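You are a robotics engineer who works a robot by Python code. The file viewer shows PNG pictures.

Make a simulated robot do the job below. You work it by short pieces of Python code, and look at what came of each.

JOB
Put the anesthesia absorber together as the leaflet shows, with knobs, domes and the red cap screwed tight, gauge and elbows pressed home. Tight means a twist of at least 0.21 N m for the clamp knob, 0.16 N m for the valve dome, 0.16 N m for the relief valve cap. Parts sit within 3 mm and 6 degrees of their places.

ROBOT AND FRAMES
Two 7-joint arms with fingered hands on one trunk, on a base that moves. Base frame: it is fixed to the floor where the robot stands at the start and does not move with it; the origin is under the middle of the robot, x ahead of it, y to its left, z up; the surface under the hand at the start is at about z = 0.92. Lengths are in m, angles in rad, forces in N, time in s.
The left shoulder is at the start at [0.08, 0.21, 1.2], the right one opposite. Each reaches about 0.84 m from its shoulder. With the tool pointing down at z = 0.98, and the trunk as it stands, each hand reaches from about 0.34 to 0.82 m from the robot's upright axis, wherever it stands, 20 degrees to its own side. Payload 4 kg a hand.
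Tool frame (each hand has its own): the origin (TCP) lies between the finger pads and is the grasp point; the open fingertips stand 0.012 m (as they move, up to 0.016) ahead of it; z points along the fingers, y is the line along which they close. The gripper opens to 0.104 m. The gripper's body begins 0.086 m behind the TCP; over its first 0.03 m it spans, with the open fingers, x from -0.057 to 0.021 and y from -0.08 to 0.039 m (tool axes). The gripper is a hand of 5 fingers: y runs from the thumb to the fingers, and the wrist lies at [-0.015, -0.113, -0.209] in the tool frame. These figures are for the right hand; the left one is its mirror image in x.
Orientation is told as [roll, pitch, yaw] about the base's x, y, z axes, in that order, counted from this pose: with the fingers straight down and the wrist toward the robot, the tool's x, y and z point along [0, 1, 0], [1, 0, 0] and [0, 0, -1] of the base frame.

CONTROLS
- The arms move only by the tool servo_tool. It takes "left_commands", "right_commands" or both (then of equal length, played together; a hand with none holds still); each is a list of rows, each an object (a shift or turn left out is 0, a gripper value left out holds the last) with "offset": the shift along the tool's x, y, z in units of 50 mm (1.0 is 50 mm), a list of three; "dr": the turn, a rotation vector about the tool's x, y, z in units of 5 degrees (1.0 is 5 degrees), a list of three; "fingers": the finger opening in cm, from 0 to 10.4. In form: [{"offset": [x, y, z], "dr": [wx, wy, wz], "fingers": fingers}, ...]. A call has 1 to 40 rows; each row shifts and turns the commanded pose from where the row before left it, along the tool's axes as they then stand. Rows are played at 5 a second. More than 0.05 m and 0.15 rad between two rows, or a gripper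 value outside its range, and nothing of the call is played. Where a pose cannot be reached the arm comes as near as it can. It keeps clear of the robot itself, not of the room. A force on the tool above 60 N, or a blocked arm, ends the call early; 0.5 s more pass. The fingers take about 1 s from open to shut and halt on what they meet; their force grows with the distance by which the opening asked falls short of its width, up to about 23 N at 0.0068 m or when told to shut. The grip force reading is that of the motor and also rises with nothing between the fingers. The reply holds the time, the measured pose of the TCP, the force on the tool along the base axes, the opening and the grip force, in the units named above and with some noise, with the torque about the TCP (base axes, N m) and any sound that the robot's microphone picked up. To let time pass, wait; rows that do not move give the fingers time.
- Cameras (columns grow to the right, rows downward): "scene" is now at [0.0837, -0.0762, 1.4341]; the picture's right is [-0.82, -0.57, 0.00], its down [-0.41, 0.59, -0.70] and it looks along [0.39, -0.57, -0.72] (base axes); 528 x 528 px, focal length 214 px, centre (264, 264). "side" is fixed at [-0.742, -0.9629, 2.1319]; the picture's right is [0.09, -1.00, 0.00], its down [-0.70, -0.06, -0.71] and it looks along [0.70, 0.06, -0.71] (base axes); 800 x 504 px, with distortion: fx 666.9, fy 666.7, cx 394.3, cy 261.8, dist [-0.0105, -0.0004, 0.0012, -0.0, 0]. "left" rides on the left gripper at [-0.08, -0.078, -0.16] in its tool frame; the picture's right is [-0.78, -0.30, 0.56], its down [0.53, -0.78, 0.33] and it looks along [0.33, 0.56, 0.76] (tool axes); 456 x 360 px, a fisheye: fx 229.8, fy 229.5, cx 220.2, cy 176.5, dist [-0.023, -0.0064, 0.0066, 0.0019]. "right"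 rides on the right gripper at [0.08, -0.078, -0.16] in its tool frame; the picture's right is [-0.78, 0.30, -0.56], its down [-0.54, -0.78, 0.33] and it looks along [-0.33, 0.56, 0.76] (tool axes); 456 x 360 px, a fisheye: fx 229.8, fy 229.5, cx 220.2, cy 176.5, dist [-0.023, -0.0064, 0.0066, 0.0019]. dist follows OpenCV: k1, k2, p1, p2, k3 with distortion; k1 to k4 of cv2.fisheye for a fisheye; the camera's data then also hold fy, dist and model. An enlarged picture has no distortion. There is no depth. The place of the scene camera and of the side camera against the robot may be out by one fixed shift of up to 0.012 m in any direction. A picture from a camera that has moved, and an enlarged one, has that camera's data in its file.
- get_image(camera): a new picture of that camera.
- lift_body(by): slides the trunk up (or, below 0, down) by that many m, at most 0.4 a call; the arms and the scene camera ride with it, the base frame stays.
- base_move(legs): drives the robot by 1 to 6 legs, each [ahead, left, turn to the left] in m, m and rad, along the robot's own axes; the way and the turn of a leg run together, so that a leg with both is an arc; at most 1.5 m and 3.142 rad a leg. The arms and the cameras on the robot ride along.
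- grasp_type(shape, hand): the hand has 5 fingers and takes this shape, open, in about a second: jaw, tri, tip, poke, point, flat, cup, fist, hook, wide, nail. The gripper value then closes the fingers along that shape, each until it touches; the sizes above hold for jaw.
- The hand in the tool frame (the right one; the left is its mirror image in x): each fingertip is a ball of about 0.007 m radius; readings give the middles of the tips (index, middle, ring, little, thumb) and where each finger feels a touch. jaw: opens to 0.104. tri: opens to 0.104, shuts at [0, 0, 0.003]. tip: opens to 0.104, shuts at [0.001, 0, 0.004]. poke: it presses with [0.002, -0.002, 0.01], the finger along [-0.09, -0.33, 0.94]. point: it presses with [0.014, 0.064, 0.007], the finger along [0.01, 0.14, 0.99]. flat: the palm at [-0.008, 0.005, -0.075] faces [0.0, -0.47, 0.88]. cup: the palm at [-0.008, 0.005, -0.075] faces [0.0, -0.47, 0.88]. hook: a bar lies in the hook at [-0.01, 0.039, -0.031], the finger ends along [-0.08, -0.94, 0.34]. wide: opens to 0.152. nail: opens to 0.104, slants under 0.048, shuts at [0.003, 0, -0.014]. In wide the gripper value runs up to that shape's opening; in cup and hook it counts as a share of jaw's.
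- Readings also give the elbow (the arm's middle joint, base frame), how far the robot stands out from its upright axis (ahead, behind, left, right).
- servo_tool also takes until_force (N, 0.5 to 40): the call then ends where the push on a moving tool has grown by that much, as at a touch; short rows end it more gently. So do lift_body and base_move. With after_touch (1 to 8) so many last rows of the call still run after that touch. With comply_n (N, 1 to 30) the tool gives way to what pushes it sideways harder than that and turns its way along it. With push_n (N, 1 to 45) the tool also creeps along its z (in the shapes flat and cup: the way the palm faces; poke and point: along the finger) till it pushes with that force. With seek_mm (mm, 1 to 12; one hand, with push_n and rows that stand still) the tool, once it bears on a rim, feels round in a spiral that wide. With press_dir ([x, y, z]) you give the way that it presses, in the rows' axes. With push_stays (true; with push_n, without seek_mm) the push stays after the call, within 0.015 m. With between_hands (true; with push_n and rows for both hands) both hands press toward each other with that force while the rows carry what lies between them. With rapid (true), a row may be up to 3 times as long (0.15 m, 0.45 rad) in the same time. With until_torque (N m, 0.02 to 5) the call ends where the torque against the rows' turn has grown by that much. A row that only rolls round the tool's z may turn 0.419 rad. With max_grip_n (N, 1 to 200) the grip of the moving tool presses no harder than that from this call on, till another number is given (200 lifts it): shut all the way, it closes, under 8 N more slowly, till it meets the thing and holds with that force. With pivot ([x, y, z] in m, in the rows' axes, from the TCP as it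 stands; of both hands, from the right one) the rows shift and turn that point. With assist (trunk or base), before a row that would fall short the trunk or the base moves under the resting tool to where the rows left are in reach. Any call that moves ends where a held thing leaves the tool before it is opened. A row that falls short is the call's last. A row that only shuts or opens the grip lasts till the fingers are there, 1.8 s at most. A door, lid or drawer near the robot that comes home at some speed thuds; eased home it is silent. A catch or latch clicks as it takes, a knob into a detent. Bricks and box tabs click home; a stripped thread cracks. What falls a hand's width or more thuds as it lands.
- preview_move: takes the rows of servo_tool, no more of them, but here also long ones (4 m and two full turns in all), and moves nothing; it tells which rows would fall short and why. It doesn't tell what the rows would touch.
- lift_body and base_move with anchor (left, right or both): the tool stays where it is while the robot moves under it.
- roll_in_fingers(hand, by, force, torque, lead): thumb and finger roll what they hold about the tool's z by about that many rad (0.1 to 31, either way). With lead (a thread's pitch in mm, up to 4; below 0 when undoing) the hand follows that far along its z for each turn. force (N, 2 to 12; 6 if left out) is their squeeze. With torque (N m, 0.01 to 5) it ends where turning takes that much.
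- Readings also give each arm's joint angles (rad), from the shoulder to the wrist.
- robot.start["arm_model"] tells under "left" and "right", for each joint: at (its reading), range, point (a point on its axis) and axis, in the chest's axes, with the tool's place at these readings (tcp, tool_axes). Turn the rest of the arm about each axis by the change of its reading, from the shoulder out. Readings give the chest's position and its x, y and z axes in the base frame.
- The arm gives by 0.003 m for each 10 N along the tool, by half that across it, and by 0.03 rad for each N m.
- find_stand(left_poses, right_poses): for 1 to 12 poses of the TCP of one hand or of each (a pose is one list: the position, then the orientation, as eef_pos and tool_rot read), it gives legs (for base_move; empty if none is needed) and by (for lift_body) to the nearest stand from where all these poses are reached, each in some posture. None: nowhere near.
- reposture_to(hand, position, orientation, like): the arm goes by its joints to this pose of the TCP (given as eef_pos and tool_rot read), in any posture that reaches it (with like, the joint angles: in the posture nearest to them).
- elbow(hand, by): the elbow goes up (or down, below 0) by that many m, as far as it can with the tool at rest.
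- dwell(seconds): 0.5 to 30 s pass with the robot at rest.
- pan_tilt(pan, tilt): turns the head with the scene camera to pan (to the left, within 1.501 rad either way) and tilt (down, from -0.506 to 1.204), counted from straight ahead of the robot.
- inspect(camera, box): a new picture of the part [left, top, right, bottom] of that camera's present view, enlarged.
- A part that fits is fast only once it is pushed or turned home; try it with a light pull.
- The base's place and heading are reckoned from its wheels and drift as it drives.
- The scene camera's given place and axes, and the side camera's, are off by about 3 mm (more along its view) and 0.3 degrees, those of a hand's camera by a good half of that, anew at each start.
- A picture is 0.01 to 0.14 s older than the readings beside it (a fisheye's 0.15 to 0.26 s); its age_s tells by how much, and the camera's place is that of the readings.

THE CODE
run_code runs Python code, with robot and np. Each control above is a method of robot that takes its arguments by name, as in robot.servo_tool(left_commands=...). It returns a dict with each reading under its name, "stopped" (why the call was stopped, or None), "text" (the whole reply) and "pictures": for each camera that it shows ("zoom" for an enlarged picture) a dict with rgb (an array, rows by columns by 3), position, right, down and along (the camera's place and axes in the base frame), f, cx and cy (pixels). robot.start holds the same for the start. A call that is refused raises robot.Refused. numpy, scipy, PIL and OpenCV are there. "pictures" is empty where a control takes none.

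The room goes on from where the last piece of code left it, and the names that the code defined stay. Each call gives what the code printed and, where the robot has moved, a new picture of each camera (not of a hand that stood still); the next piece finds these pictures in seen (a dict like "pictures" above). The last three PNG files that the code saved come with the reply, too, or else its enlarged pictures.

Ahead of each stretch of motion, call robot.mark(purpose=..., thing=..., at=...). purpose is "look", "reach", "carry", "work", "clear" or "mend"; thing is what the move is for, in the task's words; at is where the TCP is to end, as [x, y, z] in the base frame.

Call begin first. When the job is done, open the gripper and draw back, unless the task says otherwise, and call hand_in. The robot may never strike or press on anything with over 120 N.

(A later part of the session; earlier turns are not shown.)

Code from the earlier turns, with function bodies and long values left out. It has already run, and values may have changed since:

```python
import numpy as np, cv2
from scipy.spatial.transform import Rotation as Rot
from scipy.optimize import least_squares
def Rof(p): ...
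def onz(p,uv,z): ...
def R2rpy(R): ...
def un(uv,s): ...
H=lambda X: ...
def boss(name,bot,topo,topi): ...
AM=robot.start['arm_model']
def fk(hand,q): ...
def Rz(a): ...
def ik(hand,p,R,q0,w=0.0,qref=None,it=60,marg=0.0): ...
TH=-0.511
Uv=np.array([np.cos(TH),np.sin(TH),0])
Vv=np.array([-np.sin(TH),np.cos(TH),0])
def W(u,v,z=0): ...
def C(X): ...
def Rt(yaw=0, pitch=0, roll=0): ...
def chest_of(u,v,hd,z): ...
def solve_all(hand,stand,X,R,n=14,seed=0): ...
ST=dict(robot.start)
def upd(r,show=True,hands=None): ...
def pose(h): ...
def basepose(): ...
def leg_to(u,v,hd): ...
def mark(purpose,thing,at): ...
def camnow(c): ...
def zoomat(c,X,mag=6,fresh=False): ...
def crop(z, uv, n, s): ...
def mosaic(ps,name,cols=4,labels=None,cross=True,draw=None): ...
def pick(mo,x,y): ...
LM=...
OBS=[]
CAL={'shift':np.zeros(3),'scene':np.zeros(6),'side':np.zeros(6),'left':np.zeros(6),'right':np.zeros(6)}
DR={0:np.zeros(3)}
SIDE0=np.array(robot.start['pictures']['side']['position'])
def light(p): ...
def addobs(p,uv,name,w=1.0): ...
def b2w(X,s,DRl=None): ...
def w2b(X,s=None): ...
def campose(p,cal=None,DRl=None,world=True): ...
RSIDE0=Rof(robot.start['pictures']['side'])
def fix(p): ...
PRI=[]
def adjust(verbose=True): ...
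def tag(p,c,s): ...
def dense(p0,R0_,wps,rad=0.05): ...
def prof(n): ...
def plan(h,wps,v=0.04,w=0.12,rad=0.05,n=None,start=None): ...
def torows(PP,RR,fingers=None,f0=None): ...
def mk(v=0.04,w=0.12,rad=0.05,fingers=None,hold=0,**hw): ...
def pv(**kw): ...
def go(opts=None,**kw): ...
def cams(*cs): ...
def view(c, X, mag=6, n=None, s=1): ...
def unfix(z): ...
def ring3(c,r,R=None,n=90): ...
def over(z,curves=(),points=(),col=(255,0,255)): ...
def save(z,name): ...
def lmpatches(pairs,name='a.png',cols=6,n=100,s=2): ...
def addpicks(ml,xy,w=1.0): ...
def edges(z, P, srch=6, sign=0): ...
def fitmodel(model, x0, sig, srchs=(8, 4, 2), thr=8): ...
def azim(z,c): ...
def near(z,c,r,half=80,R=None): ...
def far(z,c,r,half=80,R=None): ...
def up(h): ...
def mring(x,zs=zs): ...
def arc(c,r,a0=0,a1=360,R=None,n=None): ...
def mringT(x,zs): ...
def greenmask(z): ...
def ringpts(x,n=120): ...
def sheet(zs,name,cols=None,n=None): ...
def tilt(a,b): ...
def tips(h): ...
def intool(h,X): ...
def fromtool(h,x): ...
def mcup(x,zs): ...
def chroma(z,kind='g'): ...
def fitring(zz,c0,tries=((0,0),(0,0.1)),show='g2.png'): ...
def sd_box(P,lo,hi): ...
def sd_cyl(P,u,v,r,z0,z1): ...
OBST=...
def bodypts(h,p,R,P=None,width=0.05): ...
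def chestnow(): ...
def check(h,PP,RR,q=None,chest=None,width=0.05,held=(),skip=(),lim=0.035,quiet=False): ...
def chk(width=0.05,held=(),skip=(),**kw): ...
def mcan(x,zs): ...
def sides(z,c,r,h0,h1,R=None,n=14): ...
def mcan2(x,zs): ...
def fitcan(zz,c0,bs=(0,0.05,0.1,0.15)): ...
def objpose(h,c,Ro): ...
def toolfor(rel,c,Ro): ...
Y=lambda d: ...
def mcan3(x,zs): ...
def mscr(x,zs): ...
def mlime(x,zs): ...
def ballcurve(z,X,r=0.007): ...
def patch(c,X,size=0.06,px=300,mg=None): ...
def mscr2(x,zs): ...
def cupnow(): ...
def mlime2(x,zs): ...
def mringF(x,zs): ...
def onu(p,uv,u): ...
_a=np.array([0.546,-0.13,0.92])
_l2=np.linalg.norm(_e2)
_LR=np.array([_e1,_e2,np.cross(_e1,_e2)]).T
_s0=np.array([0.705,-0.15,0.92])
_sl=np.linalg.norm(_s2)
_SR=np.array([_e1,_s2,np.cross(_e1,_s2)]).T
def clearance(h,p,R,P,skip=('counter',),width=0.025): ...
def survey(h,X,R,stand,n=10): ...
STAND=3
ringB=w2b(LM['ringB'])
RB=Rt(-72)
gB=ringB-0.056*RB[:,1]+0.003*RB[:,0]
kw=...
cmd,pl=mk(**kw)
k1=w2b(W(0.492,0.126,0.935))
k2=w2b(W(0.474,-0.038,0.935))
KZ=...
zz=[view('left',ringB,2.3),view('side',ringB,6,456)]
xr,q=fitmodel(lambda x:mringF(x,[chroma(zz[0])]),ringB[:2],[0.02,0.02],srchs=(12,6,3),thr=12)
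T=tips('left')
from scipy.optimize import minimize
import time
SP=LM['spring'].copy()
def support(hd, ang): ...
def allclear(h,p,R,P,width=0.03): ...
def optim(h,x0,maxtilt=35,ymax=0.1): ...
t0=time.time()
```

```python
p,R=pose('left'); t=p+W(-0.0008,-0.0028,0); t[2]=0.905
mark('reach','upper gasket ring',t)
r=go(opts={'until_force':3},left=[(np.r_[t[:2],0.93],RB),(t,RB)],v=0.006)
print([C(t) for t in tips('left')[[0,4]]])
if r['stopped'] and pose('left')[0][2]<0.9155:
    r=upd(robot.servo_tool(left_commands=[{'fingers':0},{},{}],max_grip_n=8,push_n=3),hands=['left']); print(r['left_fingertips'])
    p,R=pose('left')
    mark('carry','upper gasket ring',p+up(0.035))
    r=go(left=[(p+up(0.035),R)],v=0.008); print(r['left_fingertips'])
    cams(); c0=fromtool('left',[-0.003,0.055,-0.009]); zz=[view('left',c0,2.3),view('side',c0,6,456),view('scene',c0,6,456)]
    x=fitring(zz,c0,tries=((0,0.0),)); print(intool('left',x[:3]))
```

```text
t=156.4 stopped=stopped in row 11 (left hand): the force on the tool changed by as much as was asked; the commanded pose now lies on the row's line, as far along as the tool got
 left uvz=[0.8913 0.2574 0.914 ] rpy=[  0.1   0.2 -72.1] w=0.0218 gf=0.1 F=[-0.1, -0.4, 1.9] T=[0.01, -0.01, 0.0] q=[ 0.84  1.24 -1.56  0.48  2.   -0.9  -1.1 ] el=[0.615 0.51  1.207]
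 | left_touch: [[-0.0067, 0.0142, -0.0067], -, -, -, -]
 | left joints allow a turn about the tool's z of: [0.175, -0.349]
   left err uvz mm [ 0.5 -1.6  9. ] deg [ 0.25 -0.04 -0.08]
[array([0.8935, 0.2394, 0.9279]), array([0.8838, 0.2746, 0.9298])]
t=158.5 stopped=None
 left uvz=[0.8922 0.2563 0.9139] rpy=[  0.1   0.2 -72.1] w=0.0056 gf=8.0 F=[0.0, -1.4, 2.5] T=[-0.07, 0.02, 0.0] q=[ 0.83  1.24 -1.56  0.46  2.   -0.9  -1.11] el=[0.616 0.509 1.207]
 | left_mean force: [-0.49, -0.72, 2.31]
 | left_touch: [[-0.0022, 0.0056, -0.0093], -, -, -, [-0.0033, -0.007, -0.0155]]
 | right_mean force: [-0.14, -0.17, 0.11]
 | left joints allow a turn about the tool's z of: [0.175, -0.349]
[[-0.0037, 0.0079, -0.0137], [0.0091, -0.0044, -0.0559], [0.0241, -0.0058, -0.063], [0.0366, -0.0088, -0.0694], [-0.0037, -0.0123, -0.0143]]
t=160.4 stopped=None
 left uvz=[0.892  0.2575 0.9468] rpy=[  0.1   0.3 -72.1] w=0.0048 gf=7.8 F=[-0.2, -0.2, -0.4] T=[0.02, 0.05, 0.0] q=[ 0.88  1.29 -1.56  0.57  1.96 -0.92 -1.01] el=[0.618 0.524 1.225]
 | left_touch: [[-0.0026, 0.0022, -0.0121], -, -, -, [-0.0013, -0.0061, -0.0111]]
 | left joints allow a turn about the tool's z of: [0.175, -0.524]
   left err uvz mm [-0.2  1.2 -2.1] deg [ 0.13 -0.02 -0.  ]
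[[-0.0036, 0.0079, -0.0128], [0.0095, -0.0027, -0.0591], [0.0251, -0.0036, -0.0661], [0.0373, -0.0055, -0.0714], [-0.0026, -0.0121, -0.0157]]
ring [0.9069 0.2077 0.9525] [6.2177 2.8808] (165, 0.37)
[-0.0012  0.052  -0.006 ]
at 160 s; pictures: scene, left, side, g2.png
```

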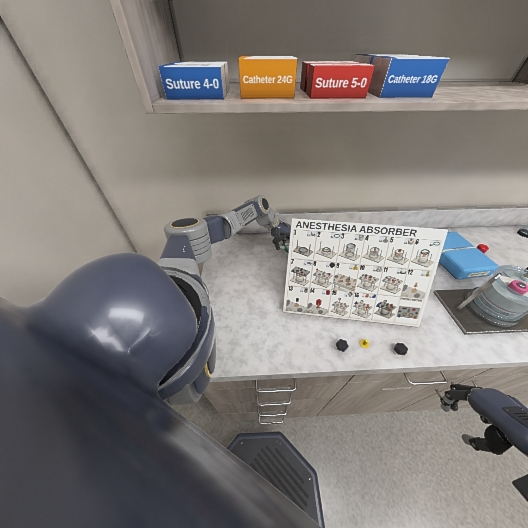

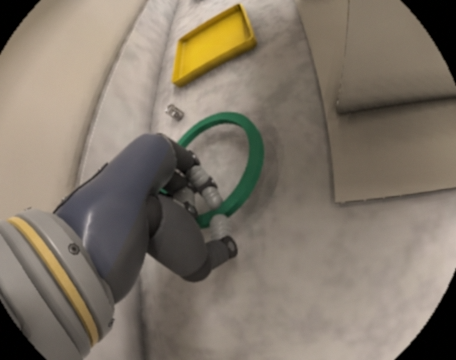

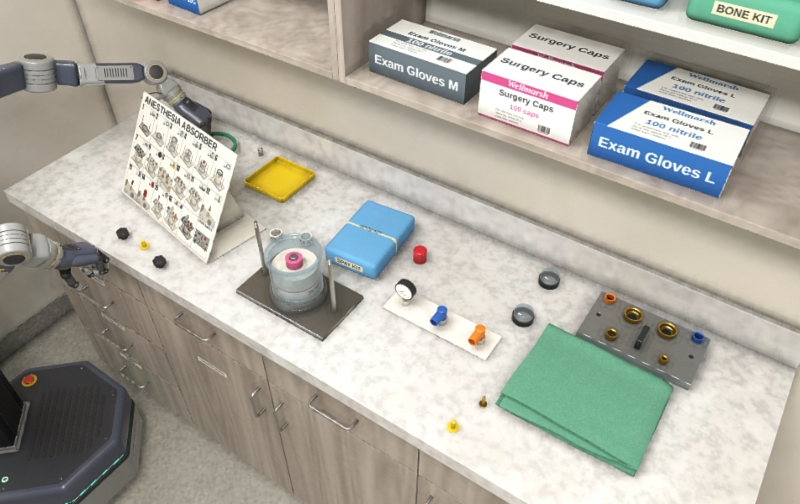

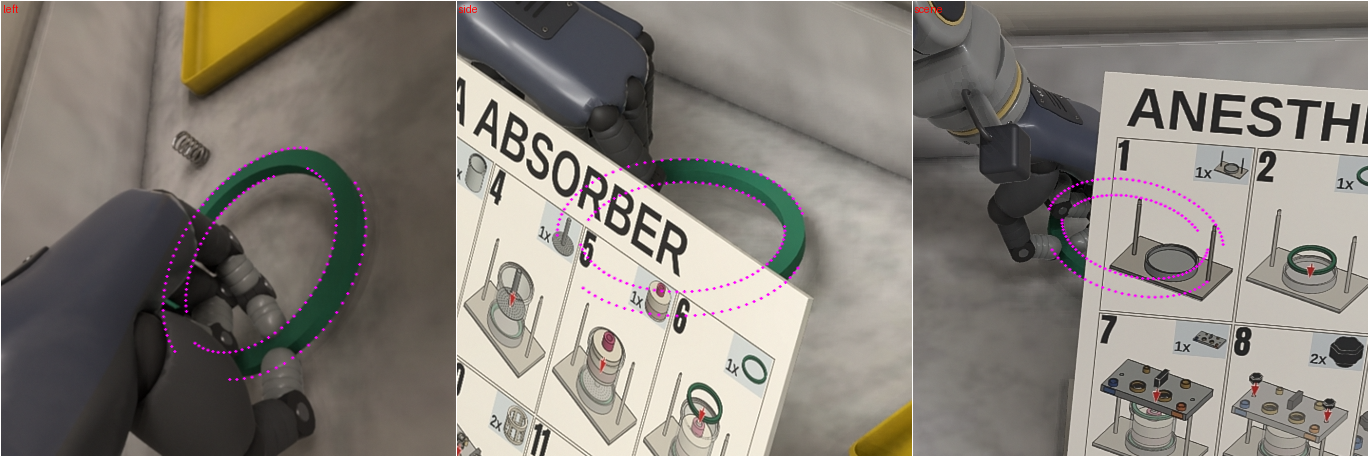

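```python
heldring=[([0.058*np.cos(a),0.054+0.058*np.sin(a),-0.003],0.006) for a in np.arange(0,6.2,0.5)]
kwB=dict(left=[(W(0.87,0.39,0.985),Rt(-66)),(W(0.73,0.45,1.01),Rt(-62)),(W(0.53,0.41,1.03),Rt(-62)),(W(0.465,0.21,1.035),Rt(-62))],v=0.03,w=0.08,rad=0.07)
chk(width=0.01,held=heldring,**kwB)
OBST['gauge']=lambda P:sd_cyl(P,0.718,-0.617,0.025,0.92,0.995)
for st in [(0.135,-0.78,45,1.33),(0.135,-0.85,45,1.33),(0.135,-0.82,45,1.28)]:
    for nm,h,X,R in [('pick','right',W(0.929,-1.135,0.957),Rt(-90)),('put','right',W(0.6,-0.394,1.15),Rt(90)),('ring','left',W(0.54,-0.414,1.07),Rt(20))]:
        o=survey(h,X,R,st,6); print(st,nm,len(o),o[0] if o else None)
```

```text
left rows 25 ikerr 0.0649 q_end [ 0.72  2.16 -2.57  2.37  2.86  0.58 -0.55] elbow [0.577 0.472 1.488] q6min -0.93 {('counter', 'finger'): (0.016, 0), ('counter', 'thumb'): (0.016, 0), ('counter', 'held'): (0.024, 0), ('leaflet', 'held'): (0.031, 14)}
(0.135, -0.78, 45, 1.33) pick 0 None
(0.135, -0.78, 45, 1.33) put 6 ([('canister', (0.074, 'finger')), ('rodR', (0.08, 'thumb'))], array([-0.11,  1.  , -0.03,  1.27,  0.4 , -1.71, -0.47]), array([ 0.49, -0.68,  1.15]))
(0.135, -0.78, 45, 1.33) ring 6 ([('canister', (-0.006, 'finger')), ('rodL', (0.068, 'knuckle'))], array([-0.41,  0.7 , -0.06,  1.48,  0.02, -1.54,  0.04]), array([ 0.21, -0.51,  1.09]))
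(0.135, -0.85, 45, 1.33) pick 0 None
(0.135, -0.85, 45, 1.33) put 6 ([('canister', (0.074, 'finger')), ('rodR', (0.08, 'thumb'))], array([-0.19,  1.16, -0.05,  0.94,  0.37, -1.53, -0.47]), array([ 0.49, -0.72,  1.19]))
(0.135, -0.85, 45, 1.33) ring 6 ([('canister', (-0.006, 'finger')), ('rodL', (0.068, 'knuckle'))], array([-0.29,  0.78, -0.02,  1.35,  0.09, -1.49, -0.11]), array([ 0.21, -0.55,  1.1 ]))
(0.135, -0.82, 45, 1.28) pick 6 ([('wall2', (0.027, 'camera')), ('wall', (0.082, 'camera'))], array([ 0.95,  1.35,  0.61,  0.06, -1.26, -1.31,  1.51]), array([ 0.62, -0.95,  1.2 ]))
(0.135, -0.82, 45, 1.28) put 6 ([('canister', (0.074, 'finger')), ('rodR', (0.08, 'thumb'))], array([-0.16,  1.2 , -0.03,  1.06,  0.38, -1.69, -0.44]), array([ 0.5 , -0.69,  1.15]))
(0.135, -0.82, 45, 1.28) ring 6 ([('canister', (-0.006, 'finger')), ('rodL', (0.068, 'knuckle'))], array([-0.34,  0.85, -0.04,  1.43,  0.07, -1.64, -0.04]), array([ 0.23, -0.52,  1.07]))
at 160 s; pictures: none, as the robot has not moved
```

```python
kwB=dict(left=[(W(0.87,0.39,0.985),Rt(-66)),(W(0.74,0.445,1.0),Rt(-64)),(W(0.60,0.42,1.015),Rt(-66)),(W(0.535,0.30,1.03),Rt(-68)),(W(0.47,0.18,1.035),Rt(-62))],v=0.03,w=0.08,rad=0.06)
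chk(width=0.01,held=heldring,**kwB)
cmd,pl=mk(**kwB); q=np.array(ST['left_joint angles']); c,Rc=chestnow()
for p,R in list(zip(*pl['left'])):
    q,e=ik('left',Rc.T@(p+up(0.004)-c),Rc.T@R,q,it=25)
    print(C(p).round(2),q.round(2))
for st in [(0.15,-0.90,45,1.31)]:
    for nm,h,X,R in [('pick','right',W(0.929,-1.135,0.957),Rt(-90)),('put','right',W(0.6,-0.394,1.15),Rt(90)),('ring','left',W(0.545,-0.422,1.07),Rt(30))]:
        o=survey(h,X,R,st,6); print(st,nm,len(o),o[0] if o else None)
```

```text
left rows 25 ikerr 0.0728 q_end [ 0.62  2.16 -2.57  2.26  2.86  0.51 -0.46] elbow [0.575 0.449 1.488] q6min -0.93 {('counter', 'finger'): (0.016, 0), ('counter', 'thumb'): (0.016, 0), ('counter', 'held'): (0.024, 0), ('leaflet', 'held'): (0.013, 16)}
[0.89 0.26 0.95] [ 0.89  1.3  -1.57  0.58  1.95 -0.93 -1.  ]
[0.89 0.27 0.95] [ 0.92  1.3  -1.58  0.62  1.95 -0.92 -0.99]
[0.89 0.28 0.95] [ 0.99  1.31 -1.59  0.69  1.94 -0.92 -0.96]
[0.88 0.31 0.96] [ 1.09  1.32 -1.61  0.79  1.92 -0.92 -0.93]
[0.88 0.34 0.97] [ 1.18  1.33 -1.62  0.87  1.92 -0.93 -0.91]
[0.87 0.37 0.98] [ 1.28  1.35 -1.63  0.97  1.91 -0.93 -0.88]
[0.85 0.39 0.98] [ 1.39  1.36 -1.65  1.09  1.89 -0.92 -0.84]
[0.83 0.41 0.99] [ 1.5   1.37 -1.67  1.22  1.87 -0.91 -0.8 ]
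[0.8  0.42 0.99] [ 1.6   1.38 -1.7   1.35  1.84 -0.89 -0.75]
[0.77 0.43 1.  ] [ 1.69  1.4  -1.73  1.48  1.82 -0.87 -0.71]
[0.74 0.44 1.  ] [ 1.78  1.41 -1.76  1.6   1.79 -0.84 -0.66]
[0.72 0.44 1.  ] [ 1.86  1.43 -1.78  1.72  1.76 -0.82 -0.61]
[0.69 0.44 1.01] [ 1.86  1.65 -1.97  1.84  1.94 -0.6  -0.65]
[0.66 0.43 1.01] [ 1.87  1.76 -2.06  1.95  2.   -0.47 -0.64]
[0.63 0.42 1.01] [ 1.86  1.85 -2.12  2.06  2.   -0.36 -0.6 ]
[0.6  0.41 1.02] [ 1.8   1.94 -2.2   2.15  1.94 -0.23 -0.47]
[0.58 0.39 1.02] [ 1.6   2.11 -2.37  2.23  1.87 -0.   -0.25]
[0.57 0.36 1.02] [ 1.45  2.16 -2.41  2.29  2.68  0.11 -0.95]
[0.55 0.33 1.03] [ 1.33  2.16 -2.43  2.32  2.86  0.21 -1.05]
[0.54 0.31 1.03] [ 1.18  2.16 -2.47  2.34  2.86  0.31 -0.95]
[0.53 0.28 1.03] [ 1.    2.16 -2.54  2.36  2.86  0.44 -0.83]
[0.51 0.26 1.03] [ 0.87  2.16 -2.57  2.35  2.86  0.5  -0.72]
[0.5  0.23 1.03] [ 0.79  2.16 -2.57  2.34  2.86  0.52 -0.63]
[0.48 0.2  1.03] [ 0.7   2.16 -2.57  2.31  2.86  0.52 -0.54]
[0.47 0.19 1.03] [ 0.64  2.16 -2.57  2.28  2.86  0.51 -0.48]
[0.47 0.18 1.03] [ 0.62  2.16 -2.57  2.26  2.86  0.51 -0.46]
(0.15, -0.9, 45, 1.31) pick 6 ([('wall2', (0.027, 'camera')), ('wall', (0.082, 'camera'))], array([ 0.72,  1.16,  0.66,  0.38, -1.25, -1.4 ,  1.5 ]), array([ 0.62, -0.96,  1.18]))
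(0.15, -0.9, 45, 1.31) put 6 ([('canister', (0.074, 'finger')), ('rodR', (0.08, 'thumb'))], array([-0.27,  1.32, -0.05,  0.67,  0.34, -1.41, -0.44]), array([ 0.49, -0.74,  1.22]))
(0.15, -0.9, 45, 1.31) ring 6 ([('canister', (-0.006, 'finger')), ('rodL', (0.073, 'knuckle'))], array([-0.26,  0.84,  0.02,  1.32, -0.  , -1.52, -0.02]), array([ 0.24, -0.59,  1.1 ]))
at 160 s; pictures: none, as the robot has not moved
```

```python
for yw,vv in [(-30,0.385),(-20,0.375),(-40,0.40)]:
    kwB=dict(left=[(W(0.86,0.375,0.985),Rt(-58)),(W(0.73,vv+0.01,0.995),Rt(yw)),(W(0.57,vv-0.015,1.0),Rt(yw)),(W(0.50,0.27,1.02),Rt(-50)),(W(0.465,0.18,1.035),Rt(-62))],v=0.03,w=0.08,rad=0.06)
    chk(width=0.01,held=heldring,**kwB)
```

```text
left rows 26 ikerr 0.0000 q_end [ 0.84  1.25 -1.73  2.27  0.64 -1.4   1.17] elbow [0.621 0.512 1.214] q6min -1.40 {('counter', 'finger'): (0.016, 0), ('counter', 'thumb'): (0.016, 0), ('counter', 'held'): (0.024, 0), ('strut', 'held'): (0.019, 13), ('leaflet', 'held'): (-0.008, 17)}
left rows 30 ikerr 0.0000 q_end [ 0.82  1.36 -1.78  2.27  0.67 -1.33  1.26] elbow [0.631 0.507 1.246] q6min -1.33 {('counter', 'finger'): (0.016, 0), ('counter', 'thumb'): (0.016, 0), ('counter', 'held'): (0.024, 0), ('strut', 'held'): (0.015, 16), ('leaflet', 'held'): (-0.001, 18)}
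left rows 24 ikerr 0.0000 q_end [ 0.85  1.2  -1.71  2.27  0.62 -1.42  1.13] elbow [0.616 0.514 1.2  ] q6min -1.42 {('counter', 'finger'): (0.016, 0), ('counter', 'thumb'): (0.016, 0), ('counter', 'held'): (0.024, 0), ('strut', 'held'): (0.025, 11), ('leaflet', 'held'): (0.003, 15)}
at 160 s; pictures: none, as the robot has not moved
```

```python
for yw,vv,uu,zz_ in [(-35,0.43,0.54,1.02),(-25,0.42,0.53,1.02),(-35,0.425,0.56,1.06),(-42,0.435,0.56,1.05)]:
    kwB=dict(left=[(W(0.86,0.385,0.985),Rt(-58)),(W(0.74,vv,1.0),Rt(yw)),(W(uu+0.03,vv-0.01,zz_),Rt(yw)),(W(uu-0.05,0.28,zz_+0.01),Rt(-52)),(W(0.46,0.17,1.05),Rt(-62))],v=0.03,w=0.08,rad=0.05)
    chk(width=0.01,held=heldring,skip=['counter'],**kwB)
```

```text
left rows 27 ikerr 0.0000 q_end [ 0.73  1.56 -1.79  2.26  0.78 -1.25  1.41] elbow [0.638 0.479 1.308] q6min -1.25 {('leaflet', 'held'): (0.03, 18)}
left rows 30 ikerr 0.0000 q_end [ 0.75  1.44 -1.73  2.26  0.75 -1.34  1.31] elbow [0.636 0.487 1.269] q6min -1.35 {('leaflet', 'held'): (0.033, 21)}
left rows 26 ikerr 0.0000 q_end [ 0.69  1.73 -1.87  2.26  0.82 -1.13  1.53] elbow [0.633 0.466 1.359] q6min -1.13 {('leaflet', 'held'): (0.032, 17)}
left rows 26 ikerr 0.0000 q_end [ 0.69  1.7  -1.86  2.26  0.81 -1.15  1.51] elbow [0.635 0.469 1.351] q6min -1.15 {('leaflet', 'held'): (0.031, 17)}
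at 160 s; pictures: none, as the robot has not moved
```

```python
yw,vv,uu,zz_=(-25,0.42,0.53,1.02)
kwB=dict(left=[(W(0.86,0.385,0.985),Rt(-58)),(W(0.74,vv,1.0),Rt(yw)),(W(uu+0.03,vv-0.01,zz_),Rt(yw)),(W(uu-0.05,0.28,zz_+0.01),Rt(-52)),(W(0.46,0.17,1.035),Rt(-62))],v=0.03,w=0.08,rad=0.05)
cmd,pl=mk(**kwB); t=robot.preview_move(**cmd)['text']; print(t[:300])
if t.startswith('every row'):
    mark('carry','upper gasket ring',cupnow()+up(0.13))
    r=go(**kwB)
    if not r['stopped']:
        upd(robot.lift_body(by=0.13)); print(basepose())
```

```text
left hand would fall short: row 20, 21, 22, 23 (row 20: the arm would meet the robot's body; short by 0.008 m and 0.017 rad; another posture of the arm reaches the last pose; with assist the robot looks for a place from which the rows are in reach)
left fingertips at the last pose, as now bent (base
at 160 s; pictures: scene, side
```

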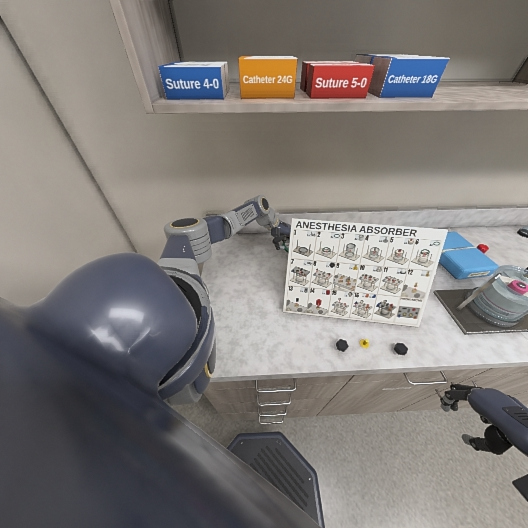

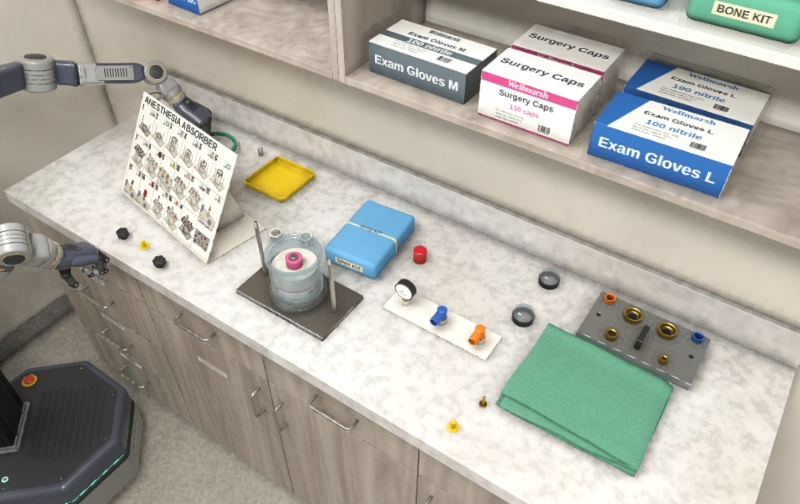

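```python
def legs_to(stands):
    x,y,a=ST['robot x, y, heading']; out=[]
    for u,v,hd in stands:
        X=w2b(W(u,v,0)); at=TH+np.radians(hd)-DR[STAND][2]
        d=(Rz(a).T@(X-np.array([x,y,0])))[:2]; t=at-a
        if abs(t)>1e-4: d=(Rz(-t/2)[:2,:2]@d)*(t/2)/np.sin(t/2)
        out.append([float(d[0]),float(d[1]),float(t)]); x,y,a=X[0],X[1],at
    return out
def simdrive(legs,qs=None,dz=0,held={},lim=0.06):
    x,y,a=ST['robot x, y, heading']; z=ST['chest position'][2]+dz; best={}; umax=-1;umin=1
    qs=qs or {}; K={h:fk(h,qs.get(h,ST[h+'_joint angles'])) for h in('left','right')}
    for li,(A,L,T) in enumerate(legs):
        for i in range(30):
            d=Rz(a+T/60)@np.array([A/30,L/30,0]); x+=d[0];y+=d[1];a+=T/30
            c=np.array([x,y,z]);Rc=Rz(a); uu=C(b2w(c,STAND))[0]; umax=max(umax,uu+support(np.degrees(a-TH),0));umin=min(umin,uu)
            for h,(p,R,P,_) in K.items():
                p=Rc@p+c-up(0.004);R=Rc@R;X,r,nm=bodypts(h,p,R,P@Rc.T+c,0.04)
                for xx,rr in held.get(h,()): X=np.r_[X,[p+R@np.array(xx)]];r=np.r_[r,rr];nm=nm+['held']
                Xc=b2w(X,STAND)@np.array([Uv,Vv,[0,0,1]]).T
                for k,f in OBST.items():
                    dd=f(Xc)-r;j=dd.argmin()
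                    if dd[j]<lim and dd[j]<best.get((h,k),(9,))[0]: best[(h,k)]=(round(float(dd[j]),3),nm[j],li,i)
    print('base u max %.3f min centre %.3f'%(umax,umin),best)
OBST['leftwall']=lambda P:0.98-P[:,1]
kwB=dict(left=[(W(0.865,0.385,0.985),Rt(-62)),(W(0.73,0.435,1.01),Rt(-52))],v=0.03,w=0.08,rad=0.06)
cmd,pl=mk(**kwB); q,_,_=check('left',*pl['left'],width=0.01,held=heldring,skip=['counter'])
lg=legs_to([(0.10,0.06,0),(0.148,-0.90,45)]); print(lg)
simdrive(lg,{'left':q},0.125,{'left':heldring})
```

```text
left rows 12 ikerr 0.0000 q_end [ 1.83  1.53 -1.85  1.77  1.62 -0.68 -0.25] elbow [0.472 0.745 1.298] q6min -0.93 {}
[[0.09764369858318211, -0.31498991562351564, 0.7958492156603734], [-0.3314842648802862, -0.9289866269313176, 0.7853981633974483]]
base u max 0.412 min centre 0.027 {}
at 160 s; pictures: none, as the robot has not moved
```

```python
t=robot.preview_move(**cmd)['text']; print(t[:200])
if t.startswith('every row'):
    mark('carry','upper gasket ring',cupnow()+up(0.13))
    r=go(**kwB)
    if not r['stopped']:
        upd(robot.lift_body(by=0.125),False)
        r=upd(robot.base_move(legs=legs_to([(0.10,0.06,0),(0.145,-0.90,45)]))); print(basepose())
        STAND=4; DR[4]=DR[3].copy()
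        upd(robot.pan_tilt(pan=-0.6,tilt=0.85),False)
```

```text
every row is in reach
left fingertips at the last pose, as now bent (base frame): [[0.846, 0.015, 1.021], [0.857, 0.028, 1.067], [0.873, 0.031, 1.074], [0.885, 0.034, 1.079], [0.844, 0.035, 1.024]]
t=163.3 stopped=None
 left uvz=[0.73   0.4354 1.0085] rpy=[ -0.3  -0.2 -52. ] w=0.0059 gf=7.7 F=[0.2, -0.2, 0.1] T=[0.03, 0.0, 0.01] q=[ 1.82  1.54 -1.87  1.76  1.66 -0.64 -0.28] el=[0.469 0.742 1.305]
 | left_touch: [[-0.0013, 0.0026, -0.0113], -, -, -, [-0.0013, -0.0057, -0.0118]]
 | left joints allow a turn about the tool's z of: [2.793, 0.0]
   left err uvz mm [ 0.   0.4 -1.5] deg [-0.36  0.08  0.03]
t=172.8 stopped=None
 left uvz=[ 0.0985 -0.3039  1.1337] rpy=[-0.4 -0.2 39.3] w=0.0048 gf=7.9 F=[-0.2, -0.1, 0.1] T=[-0.02, 0.01, 0.01] q=[ 1.82  1.54 -1.87  1.76  1.66 -0.65 -0.28] el=[-0.2   -0.571  1.425]
 right uvz=[ 0.5643 -0.726   1.1424] rpy=[-0.1  0.1 91.6] w=0.0356 gf=0.1 F=[-0.5, 0.1, -0.7] T=[0.0, -0.02, -0.01] q=[ 0.26  0.23 -0.08  2.08  0.56 -1.85 -0.68] el=[ 0.418 -0.968  1.136]
 | left_touch: [[-0.0032, 0.0027, -0.0133], -, -, -, [-0.0027, -0.0066, -0.0144]]
 | cut short: leg 2
(array([ 0.1682, -0.9044]), np.float64(46.581468744135925), 1.4322)
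at 175 s; pictures: scene, right, left, side
```

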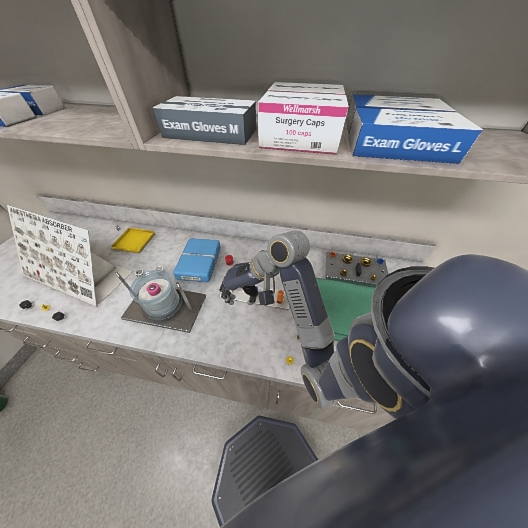

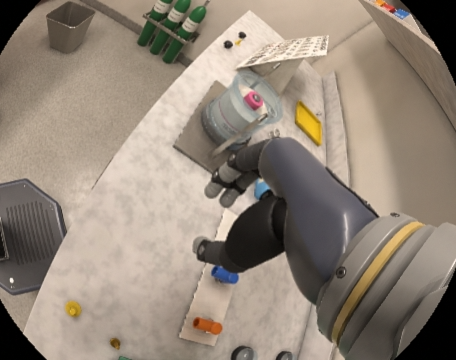

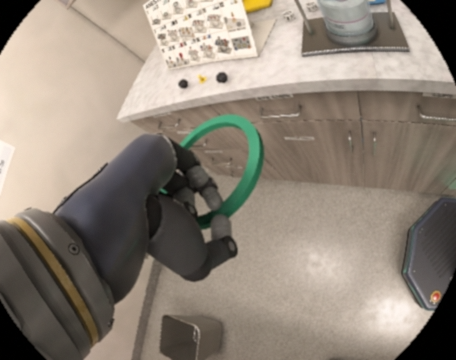

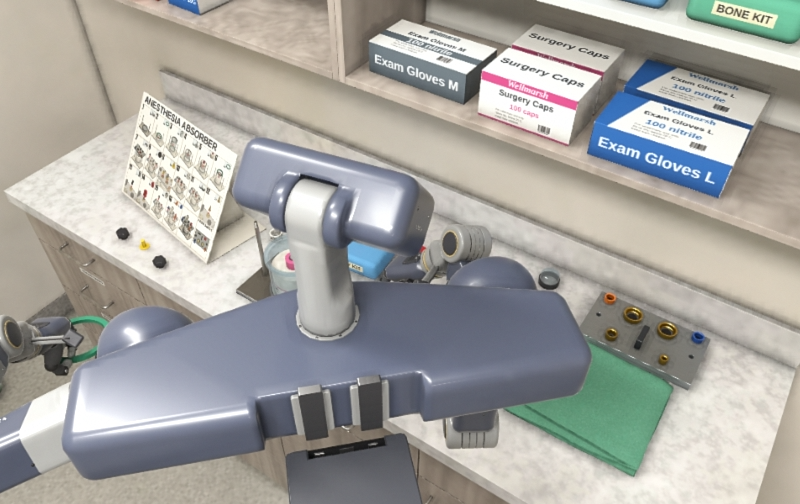

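```python
def lmsheet(prs,size=0.08,px=260,cols=5):
    ps=[crop(patch(c,w2b(LM[k]),size,px),(px/2,px/2),px,1) for c,k in prs]
    return (mosaic(ps,'g2.png',cols,[c+' '+k for c,k in prs]),[k for c,k in prs])
cams()
ml=lmsheet([('scene',k) for k in('rodL','rodR','red','yB','yA')]+[('right',k) for k in('rodL','rodR','yB','yA')]+[('left','FL')])
print(C(onz(seen['right'],(70,50),0)))
```

```text
[-0.5428  0.2937  0.    ]
at 175 s; pictures: g2.png
```

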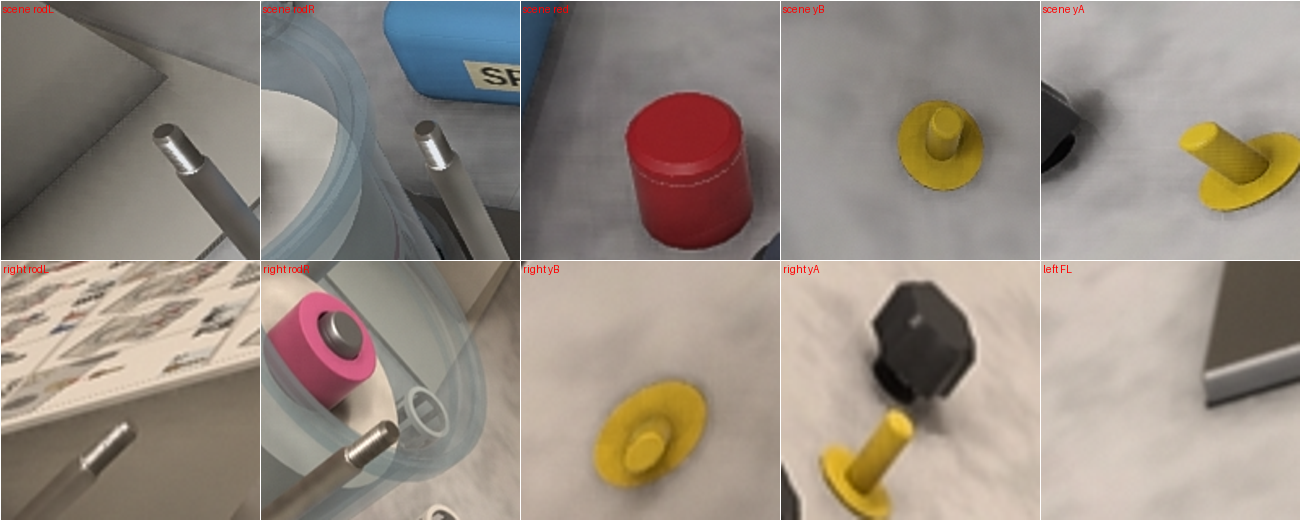

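```python
addpicks(ml,[(165,131),(425,128),(684,128),(945,121),(1199,136),(129,428),(391,428),(646,454),(901,420),(1205,379)])
adjust()
cupn=cupnow(); print('cup',C(cupn),'robot',C(b2w(np.r_[ST['robot x, y, heading'][:2],0],STAND)))
c0=fromtool('left',[-0.002,0.053,-0.007]); zr=[view('left',c0,2.3),view('side',c0,6,456)]
x=fitring(zr,c0,tries=((0,0.0),(0,0.1)),show=None); print(intool('left',x[:3]))
relB=objpose('left',x[:3],tilt(x[3],x[4]))
ct=cupn+up(0.007); z3=[view('scene',ct+up(0.1),6,260,1.75),view('right',ct+up(0.1),4.5)]
y,q=fitmodel(lambda x:mcan3(x,z3),np.r_[ct,0,0],[0.01,0.01,0.002]+[0.002]*2,srchs=(6,4,3),thr=4); print(C(y[:3]),q)
sheet([over(z,[P for _,P in mringT(x,[z])]) for z in zr]+[over(z,[arc(y[:3]+up(0.1135),0.0668),arc(y[:3]+up(0.1135),0.0628)]) for z in z3],'g2.png',2)
save(view('scene',ct+up(0.11)+0.05*Uv,6,130,6),'g3.png')
```

```text
cost 66.57614133490954 n 79
shift [ 1.   5.5 -8.6]
scene [-2.3 -0.3 -0.2  0.2 -1.  -1.6]
side [ 2.6  1.6  0.4  2.3 -1.3  1.1]
left [ 2.8  0.9  0.9 -3.3 -0.9 -3.1]
right [ 0.5  0.6 -2.2  0.3  2.5  1.4]
{0: [0.0, 0.0, 0.0], 1: [0.4, 1.9, -4.6], 2: [-0.5, 3.0, -4.9], 3: [-9.4, -3.4, -11.0], 4: [-7.4, 7.5, -16.3]}
[('right', 1, 'red', np.float64(0.9)), ('scene', 0, 'red', np.float64(2.1)), ('scene', 2, 'FL', np.float64(1.3)), ('left', 2, 'yB', np.float64(1.0)), ('left', 2, 'red', np.float64(1.1)), ('right', 2, 'BR', np.float64(1.6)), ('right', 2, 'red', np.float64(1.4)), ('scene', 2, 'cage2', np.float64(0.9)), ('scene', 3, 'yA', np.float64(0.9)), ('scene', 4, 'yB', np.float64(1.5)), ('right', 4, 'rodL', np.float64(2.4)), ('right', 4, 'rodR', np.float64(0.9)), ('right', 4, 'yB', np.float64(0.9)), ('right', 4, 'yA', np.float64(1.2)), ('left', 4, 'FL', np.float64(2.6))]
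cup [ 0.6038 -0.3949  0.943 ] robot [ 0.1499 -0.8944  0.    ]
ring [ 0.1471 -0.2664  1.1386] [ 0.2882 -2.2453] (110, 0.58)
ring [ 0.1444 -0.2655  1.1313] [-5.5196  4.8818] (156, 0.64)
[0.0034 0.0591 0.0035]
[ 0.6048 -0.3913  0.9474] (155, 0.3)
at 175 s; pictures: g2.png, g3.png
```

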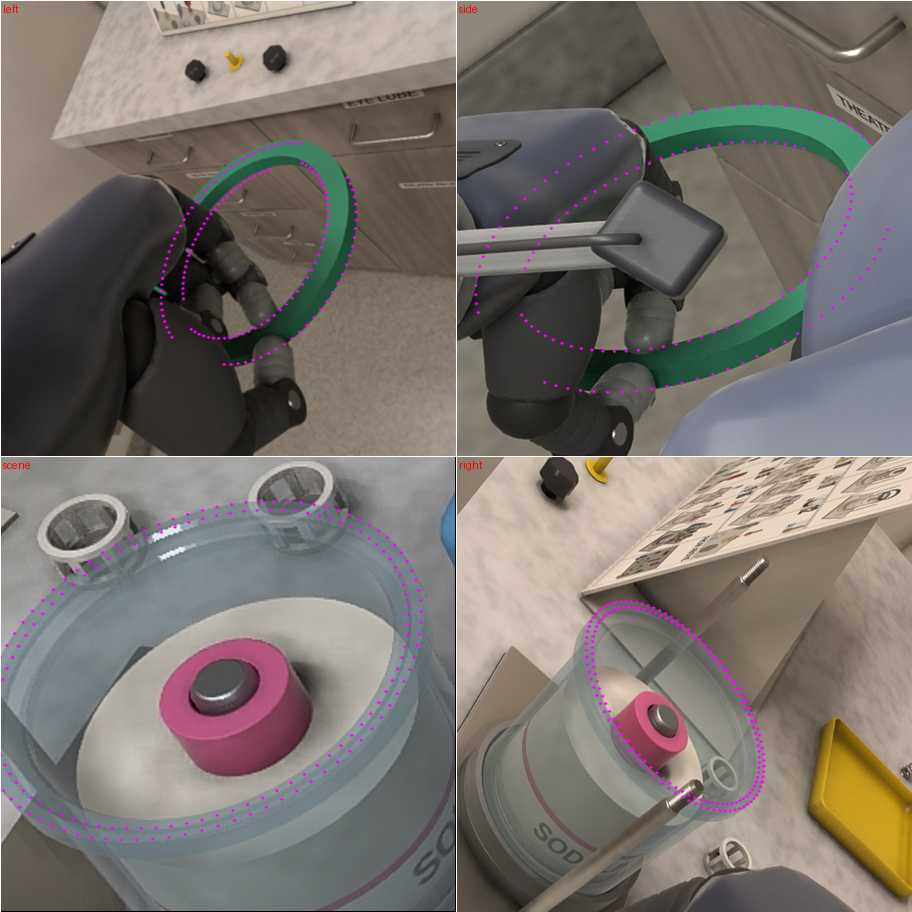

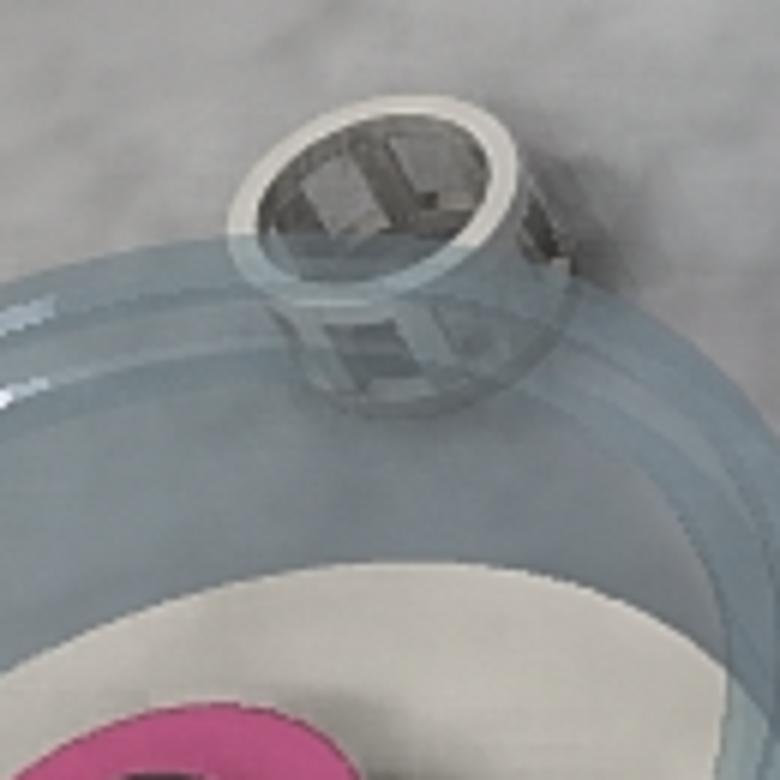

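```python
lib13=r'''
CAL.setdefault('rshift',np.zeros(3))
def campose(p,cal=None,DRl=None,world=True):
    cal=cal or CAL; c=p['cam']; R=p['R'] if 'R' in p else Rof(p); o=np.array(p['position'],float)
    if c=='side': o=SIDE0; R=RSIDE0
    e=cal[c]; o=o+R@e[:3]+(cal['shift'] if c in('scene','side') else 0); R=R@Rot.from_rotvec(e[3:]).as_matrix()
    if c=='scene':
        hd=p['base'][2] if 'base' in p else (0 if p['stand']==0 else ST['robot x, y, heading'][2])
        o=o+Rz(hd)@cal['rshift']-cal['rshift']
    if c!='side':
        o=b2w(o,p['stand'],DRl); R=Rz((DRl or DR).get(p['stand'],np.zeros(3))[2])@R
    return o,R
def adjust(verbose=True,rs=0.006):
    names=sorted({o[2] for o in OBS}); stands=sorted({o[0]['stand'] for o in OBS if o[0]['cam']!='side'}-{0})
    cams_=['scene','side','left','right']
    n=len(OBS); ci=np.array([cams_.index(o[0]['cam']) for o in OBS]); li=np.array([names.index(o[2]) for o in OBS])
    si=np.array([0 if (o[0]['cam']=='side' or o[0]['stand']==0) else 1+stands.index(o[0]['stand']) for o in OBS])
    O=np.array([SIDE0 if o[0]['cam']=='side' else o[0]['position'] for o in OBS],float); RR=np.array([RSIDE0 if o[0]['cam']=='side' else o[0]['R'] for o in OBS])
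    D_=np.array([o[1] for o in OBS]); Wt=np.array([o[3] for o in OBS]); HD=np.array([(Rz(o[0]['base'][2] if 'base' in o[0] else 0)-np.eye(3))*(o[0]['cam']=='scene') for o in OBS])
    cc=np.array([0.33,-0.63,0])
    def unpack(x):
        cal={'shift':x[:3],'rshift':x[27:30]}
        for i,c in enumerate(cams_): cal[c]=x[3+6*i:9+6*i]
        k=30; D={0:np.zeros(3)}
        for s in stands: D[s]=x[k:k+3];k+=3
        L={n:x[k+3*i:k+3*i+3] for i,n in enumerate(names)}
        return cal,D,L
    def res(x,parts=False):
        cal,D,L=unpack(x); E=x[3:27].reshape(4,6); Ds=np.array([D[0]]+[D[s] for s in stands]); Ls=np.array([L[n] for n in names])
        o=O+np.einsum('nij,nj->ni',RR,E[ci,:3])+(ci<2)[:,None]*cal['shift']+HD@cal['rshift']
        R=RR@Rot.from_rotvec(E[:,3:]).as_matrix()[ci]; Z_=Rot.from_euler('z',Ds[:,2:3]).as_matrix()[si]
        o=np.einsum('nij,nj->ni',Z_,o-cc)+cc+np.c_[Ds[si,:2],np.zeros(n)]; R=Z_@R
        v=np.einsum('nji,nj->ni',R,Ls[li]-o); dist=np.linalg.norm(v,axis=1); e=np.cross(D_,v)
        if parts: return np.linalg.norm(e,axis=1)*1000
        sig=np.hypot(0.0003,dist*np.where(ci==1,0.00012,np.where(ci==0,0.0007,0.0016)))/Wt
        r=[(e/sig[:,None]).ravel(),cal['shift']/0.006,cal['rshift']/rs]
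        for c in cams_:
            k=1 if c in('scene','side') else 0.55
            r.append(cal[c]/(k*np.array([0.002,0.002,0.004,0.0035,0.0035,0.0035])))
        r.append((np.diff(Ds,axis=0)/np.array([0.012,0.012,0.012])).ravel())
        r.append(((Ls-np.array([LM[n] for n in names]))/0.2).ravel())
        for f in PRI: r.append(np.atleast_1d(f(L,D)))
        return np.concatenate(r)
    x0=np.concatenate([CAL['shift']]+[CAL[c] for c in cams_]+[CAL['rshift']]+[DR.get(s,np.zeros(3)) for s in stands]+[LM[n] for n in names])
    s=least_squares(res,x0,loss='soft_l1',f_scale=2.0,x_scale=0.001,max_nfev=40)
    cal,D,L=unpack(s.x); CAL.update(cal); DR.update(D); LM.update(L)
    if verbose:
        print('cost %.1f'%s.cost,'n',n,{k:(v*1000).round(1).tolist() for k,v in CAL.items()})
        print({k:(v*1000).round(1).tolist() for k,v in DR.items()})
        mm=res(s.x,True)
        print([(o[0]['cam'],o[0]['stand'],o[2],round(float(m),1)) for o,m in zip(OBS,mm) if m>1.1])
'''
exec(lib13); open('lib.py','a').write(lib13)
adjust(rs=1e-5); adjust(rs=0.02)
```

```text
cost 50.4 n 79 {'shift': [1.1, 5.4, -8.4], 'scene': [-2.7, -0.2, -0.1, 0.2, -1.1, -2.0], 'side': [2.3, 1.0, 1.0, 2.1, -1.3, 0.5], 'left': [2.6, 1.0, 1.3, -3.2, -0.8, -3.2], 'right': [0.5, 0.1, -2.1, 0.2, 2.2, 1.3], 'rshift': [-0.0, -0.0, -0.0]}
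{0: [0.0, 0.0, 0.0], 1: [0.5, 2.0, -4.3], 2: [-0.3, 3.1, -4.7], 3: [-9.3, -3.3, -9.7], 4: [-6.7, 7.2, -14.8]}
[('scene', 0, 'red', 1.6), ('left', 2, 'red', 1.4), ('right', 2, 'BR', 1.6), ('right', 2, 'red', 1.3), ('right', 4, 'rodL', 2.5), ('right', 4, 'yB', 1.4), ('right', 4, 'yA', 1.3), ('left', 4, 'FL', 2.6)]
cost 46.7 n 79 {'shift': [0.8, 4.1, -7.5], 'scene': [-2.8, -0.2, 0.5, -0.4, -1.6, -2.7], 'side': [2.3, 0.6, 2.3, 1.9, -1.5, 0.1], 'left': [2.9, 1.1, 0.6, -3.2, -0.5, -3.1], 'right': [0.8, 0.4, -2.3, -0.1, 2.1, 0.5], 'rshift': [-1.4, -2.1, -0.0]}
{0: [0.0, 0.0, 0.0], 1: [1.6, 1.1, -4.2], 2: [0.9, 2.2, -4.5], 3: [-8.5, -5.4, -9.3], 4: [-6.5, 7.2, -15.0]}
[('left', 1, 'red', 1.3), ('scene', 0, 'red', 1.6), ('left', 2, 'red', 1.5), ('right', 2, 'BR', 1.6), ('right', 2, 'red', 1.2), ('right', 4, 'rodL', 2.4), ('right', 4, 'yA', 1.4), ('left', 4, 'FL', 3.0)]
at 175 s; pictures: none, as the robot has not moved
```

```python
adjust(False,rs=0.003)
cupn=cupnow(); print(C(cupn))
offB=np.array([-0.001,0.055,-0.005]); Rp=Rt(25)
tg=cupn+up(0.147)-Rp@offB
kw=dict(left=[(W(0.32,-0.40,1.14),Rt(32)),(tg+up(0.035)-0.03*Uv,Rp),(tg,Rp)],v=0.03,w=0.08)
chk(width=0.01,held=heldring,**kw)
mark('carry','upper gasket ring',tg)
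r=go(hold=1,**kw)
cams(); c0=fromtool('left',offB); ctop=cupn+up(0.121)
zz=[view('left',(c0+ctop)/2,2.3),view('right',(c0+ctop)/2,4.5),view('scene',(c0+ctop)/2,6,300,1.52)]
sheet(zz,'g2.png')
```

```text
[ 0.6039 -0.3952  0.943 ]
left rows 19 ikerr 0.0000 q_end [ 0.39  1.35 -1.76  1.21  1.02 -0.78  0.69] elbow [ 0.154 -0.42   1.368] q6min -0.87 {('canister', 'finger'): (0.009, 19), ('canister', 'thumb'): (0.009, 19), ('canister', 'held'): (0.018, 19)}
t=179.7 stopped=None
 left uvz=[ 0.5531 -0.4177  1.0842] rpy=[-0.1 -0.2 25.2] w=0.0048 gf=7.5 F=[-0.7, -0.1, -0.5] T=[0.0, 0.01, 0.02] q=[ 0.42  1.31 -1.72  1.23  0.96 -0.79  0.69] el=[ 0.148 -0.421  1.358]
 | left_touch: [[-0.0032, 0.0028, -0.0131], -, -, -, [-0.0028, -0.0069, -0.0147]]
 | left joints allow a turn about the tool's z of: [1.396, -1.92]
   left err uvz mm [-0.5 -0.1 -0.8] deg [ 0.05 -0.23  0.15]
at 180 s; pictures: scene, left, side, g2.png
```

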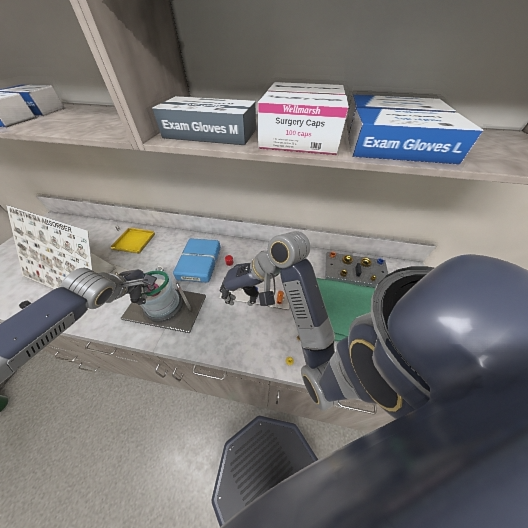

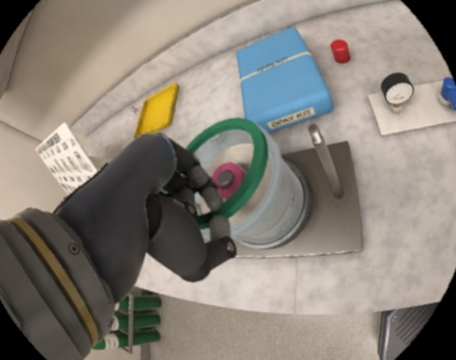

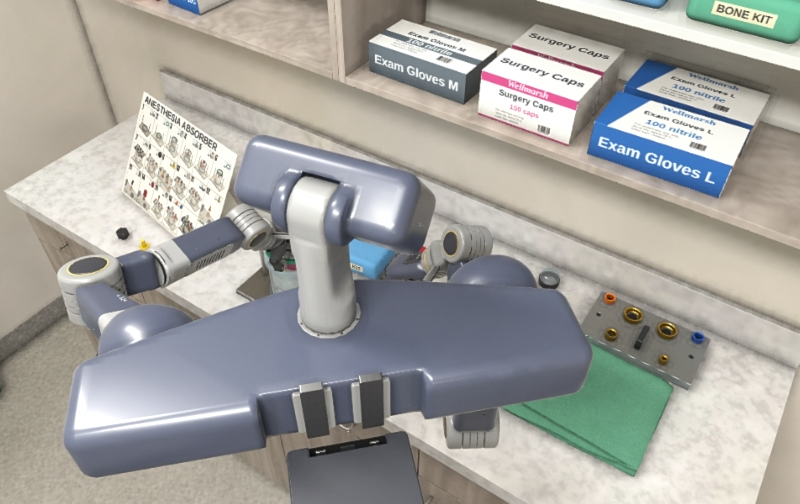

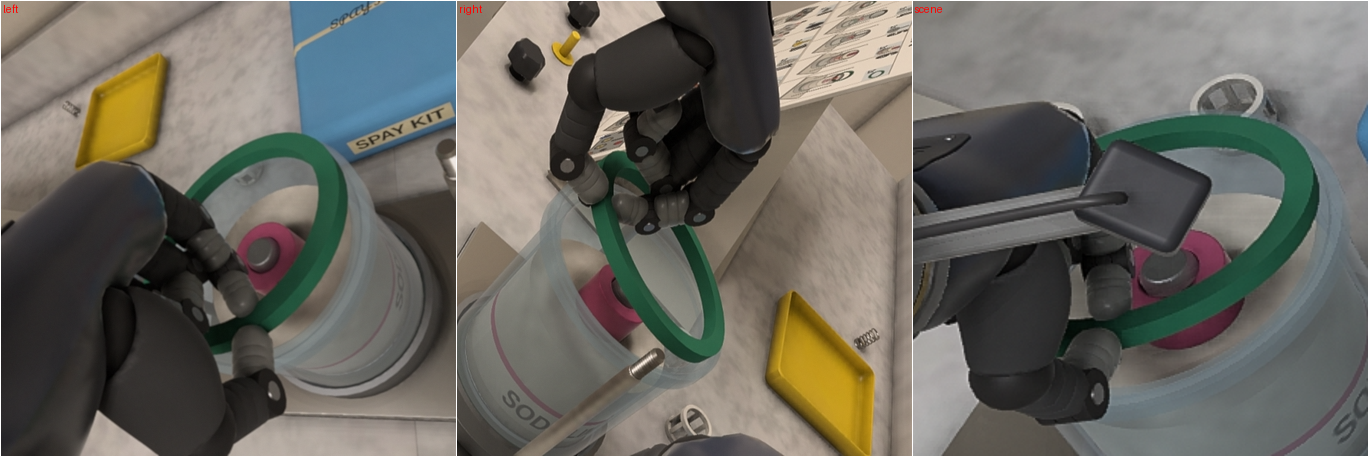

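```python
lib14=r'''
def shifted(z,d):
    o=dict(z);o['cx']=z['cx']+d[0];o['cy']=z['cy']+d[1];return o
def register(z,curves,sig=4,srchs=(6,4,3),thr=4,img=None):
    # shift of the picture that lays the curves (function of a picture) on their edges
    zi=img or z
    d,q=fitmodel(lambda d:[(shifted(zi,d),P) for P in curves(z)],[0,0],[sig,sig],srchs=srchs,thr=thr)
    print('  shift',z.get('cam'),d.round(1),q); return shifted(z,d)
'''
exec(lib14); open('lib.py','a').write(lib14)
ct=cupn+up(0.007)
def cancurves(z): return [far(z,ct+up(0.1135),0.0668,100),near(z,ct+up(0.1135),0.0668,70)]+sides(z,ct,0.061,0.015,0.09,None,20)
zr=[register(z,cancurves) for z in zz]
res=[]
zc=[chroma(z) for z in zr]
for a,b in [(0,0.1),(-0.1,0.1),(-0.15,0.15),(-0.05,0.2)]:
    x,q=fitmodel(lambda x:mringT(x,zc),np.r_[c0,a,b],[0.01]*3+[0.2]*2,srchs=(16,10,6,3),thr=12); print(C(x[:3]),np.degrees(x[3:]),q); res.append((q[0]/(q[1]+0.5),x))
x=max(res,key=lambda a:a[0])[1]; print(intool('left',x[:3]))
sheet([over(over(z,[P for _,P in mringT(x,[z])]),cancurves(z),col=(0,255,255)) for z in zr],'g2.png')
```

```text
shift left [-2.8  1.9] (102, 0.34)
  shift right [ 0.4 -4. ] (107, 0.22)
  shift scene [-3.   0.7] (77, 0.35)
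[ 0.6062 -0.3983  1.0889] [-0.6822  6.366 ] (204, 0.89)
[ 0.6073 -0.3981  1.0879] [-1.4322  5.1528] (205, 0.81)
[ 0.602  -0.3987  1.0854] [-5.6239 11.3517] (290, 0.46)
[ 0.602  -0.3987  1.0853] [-5.6195 11.3505] (290, 0.46)
[-0.0037  0.0523 -0.0009]
at 180 s; pictures: g2.png
```

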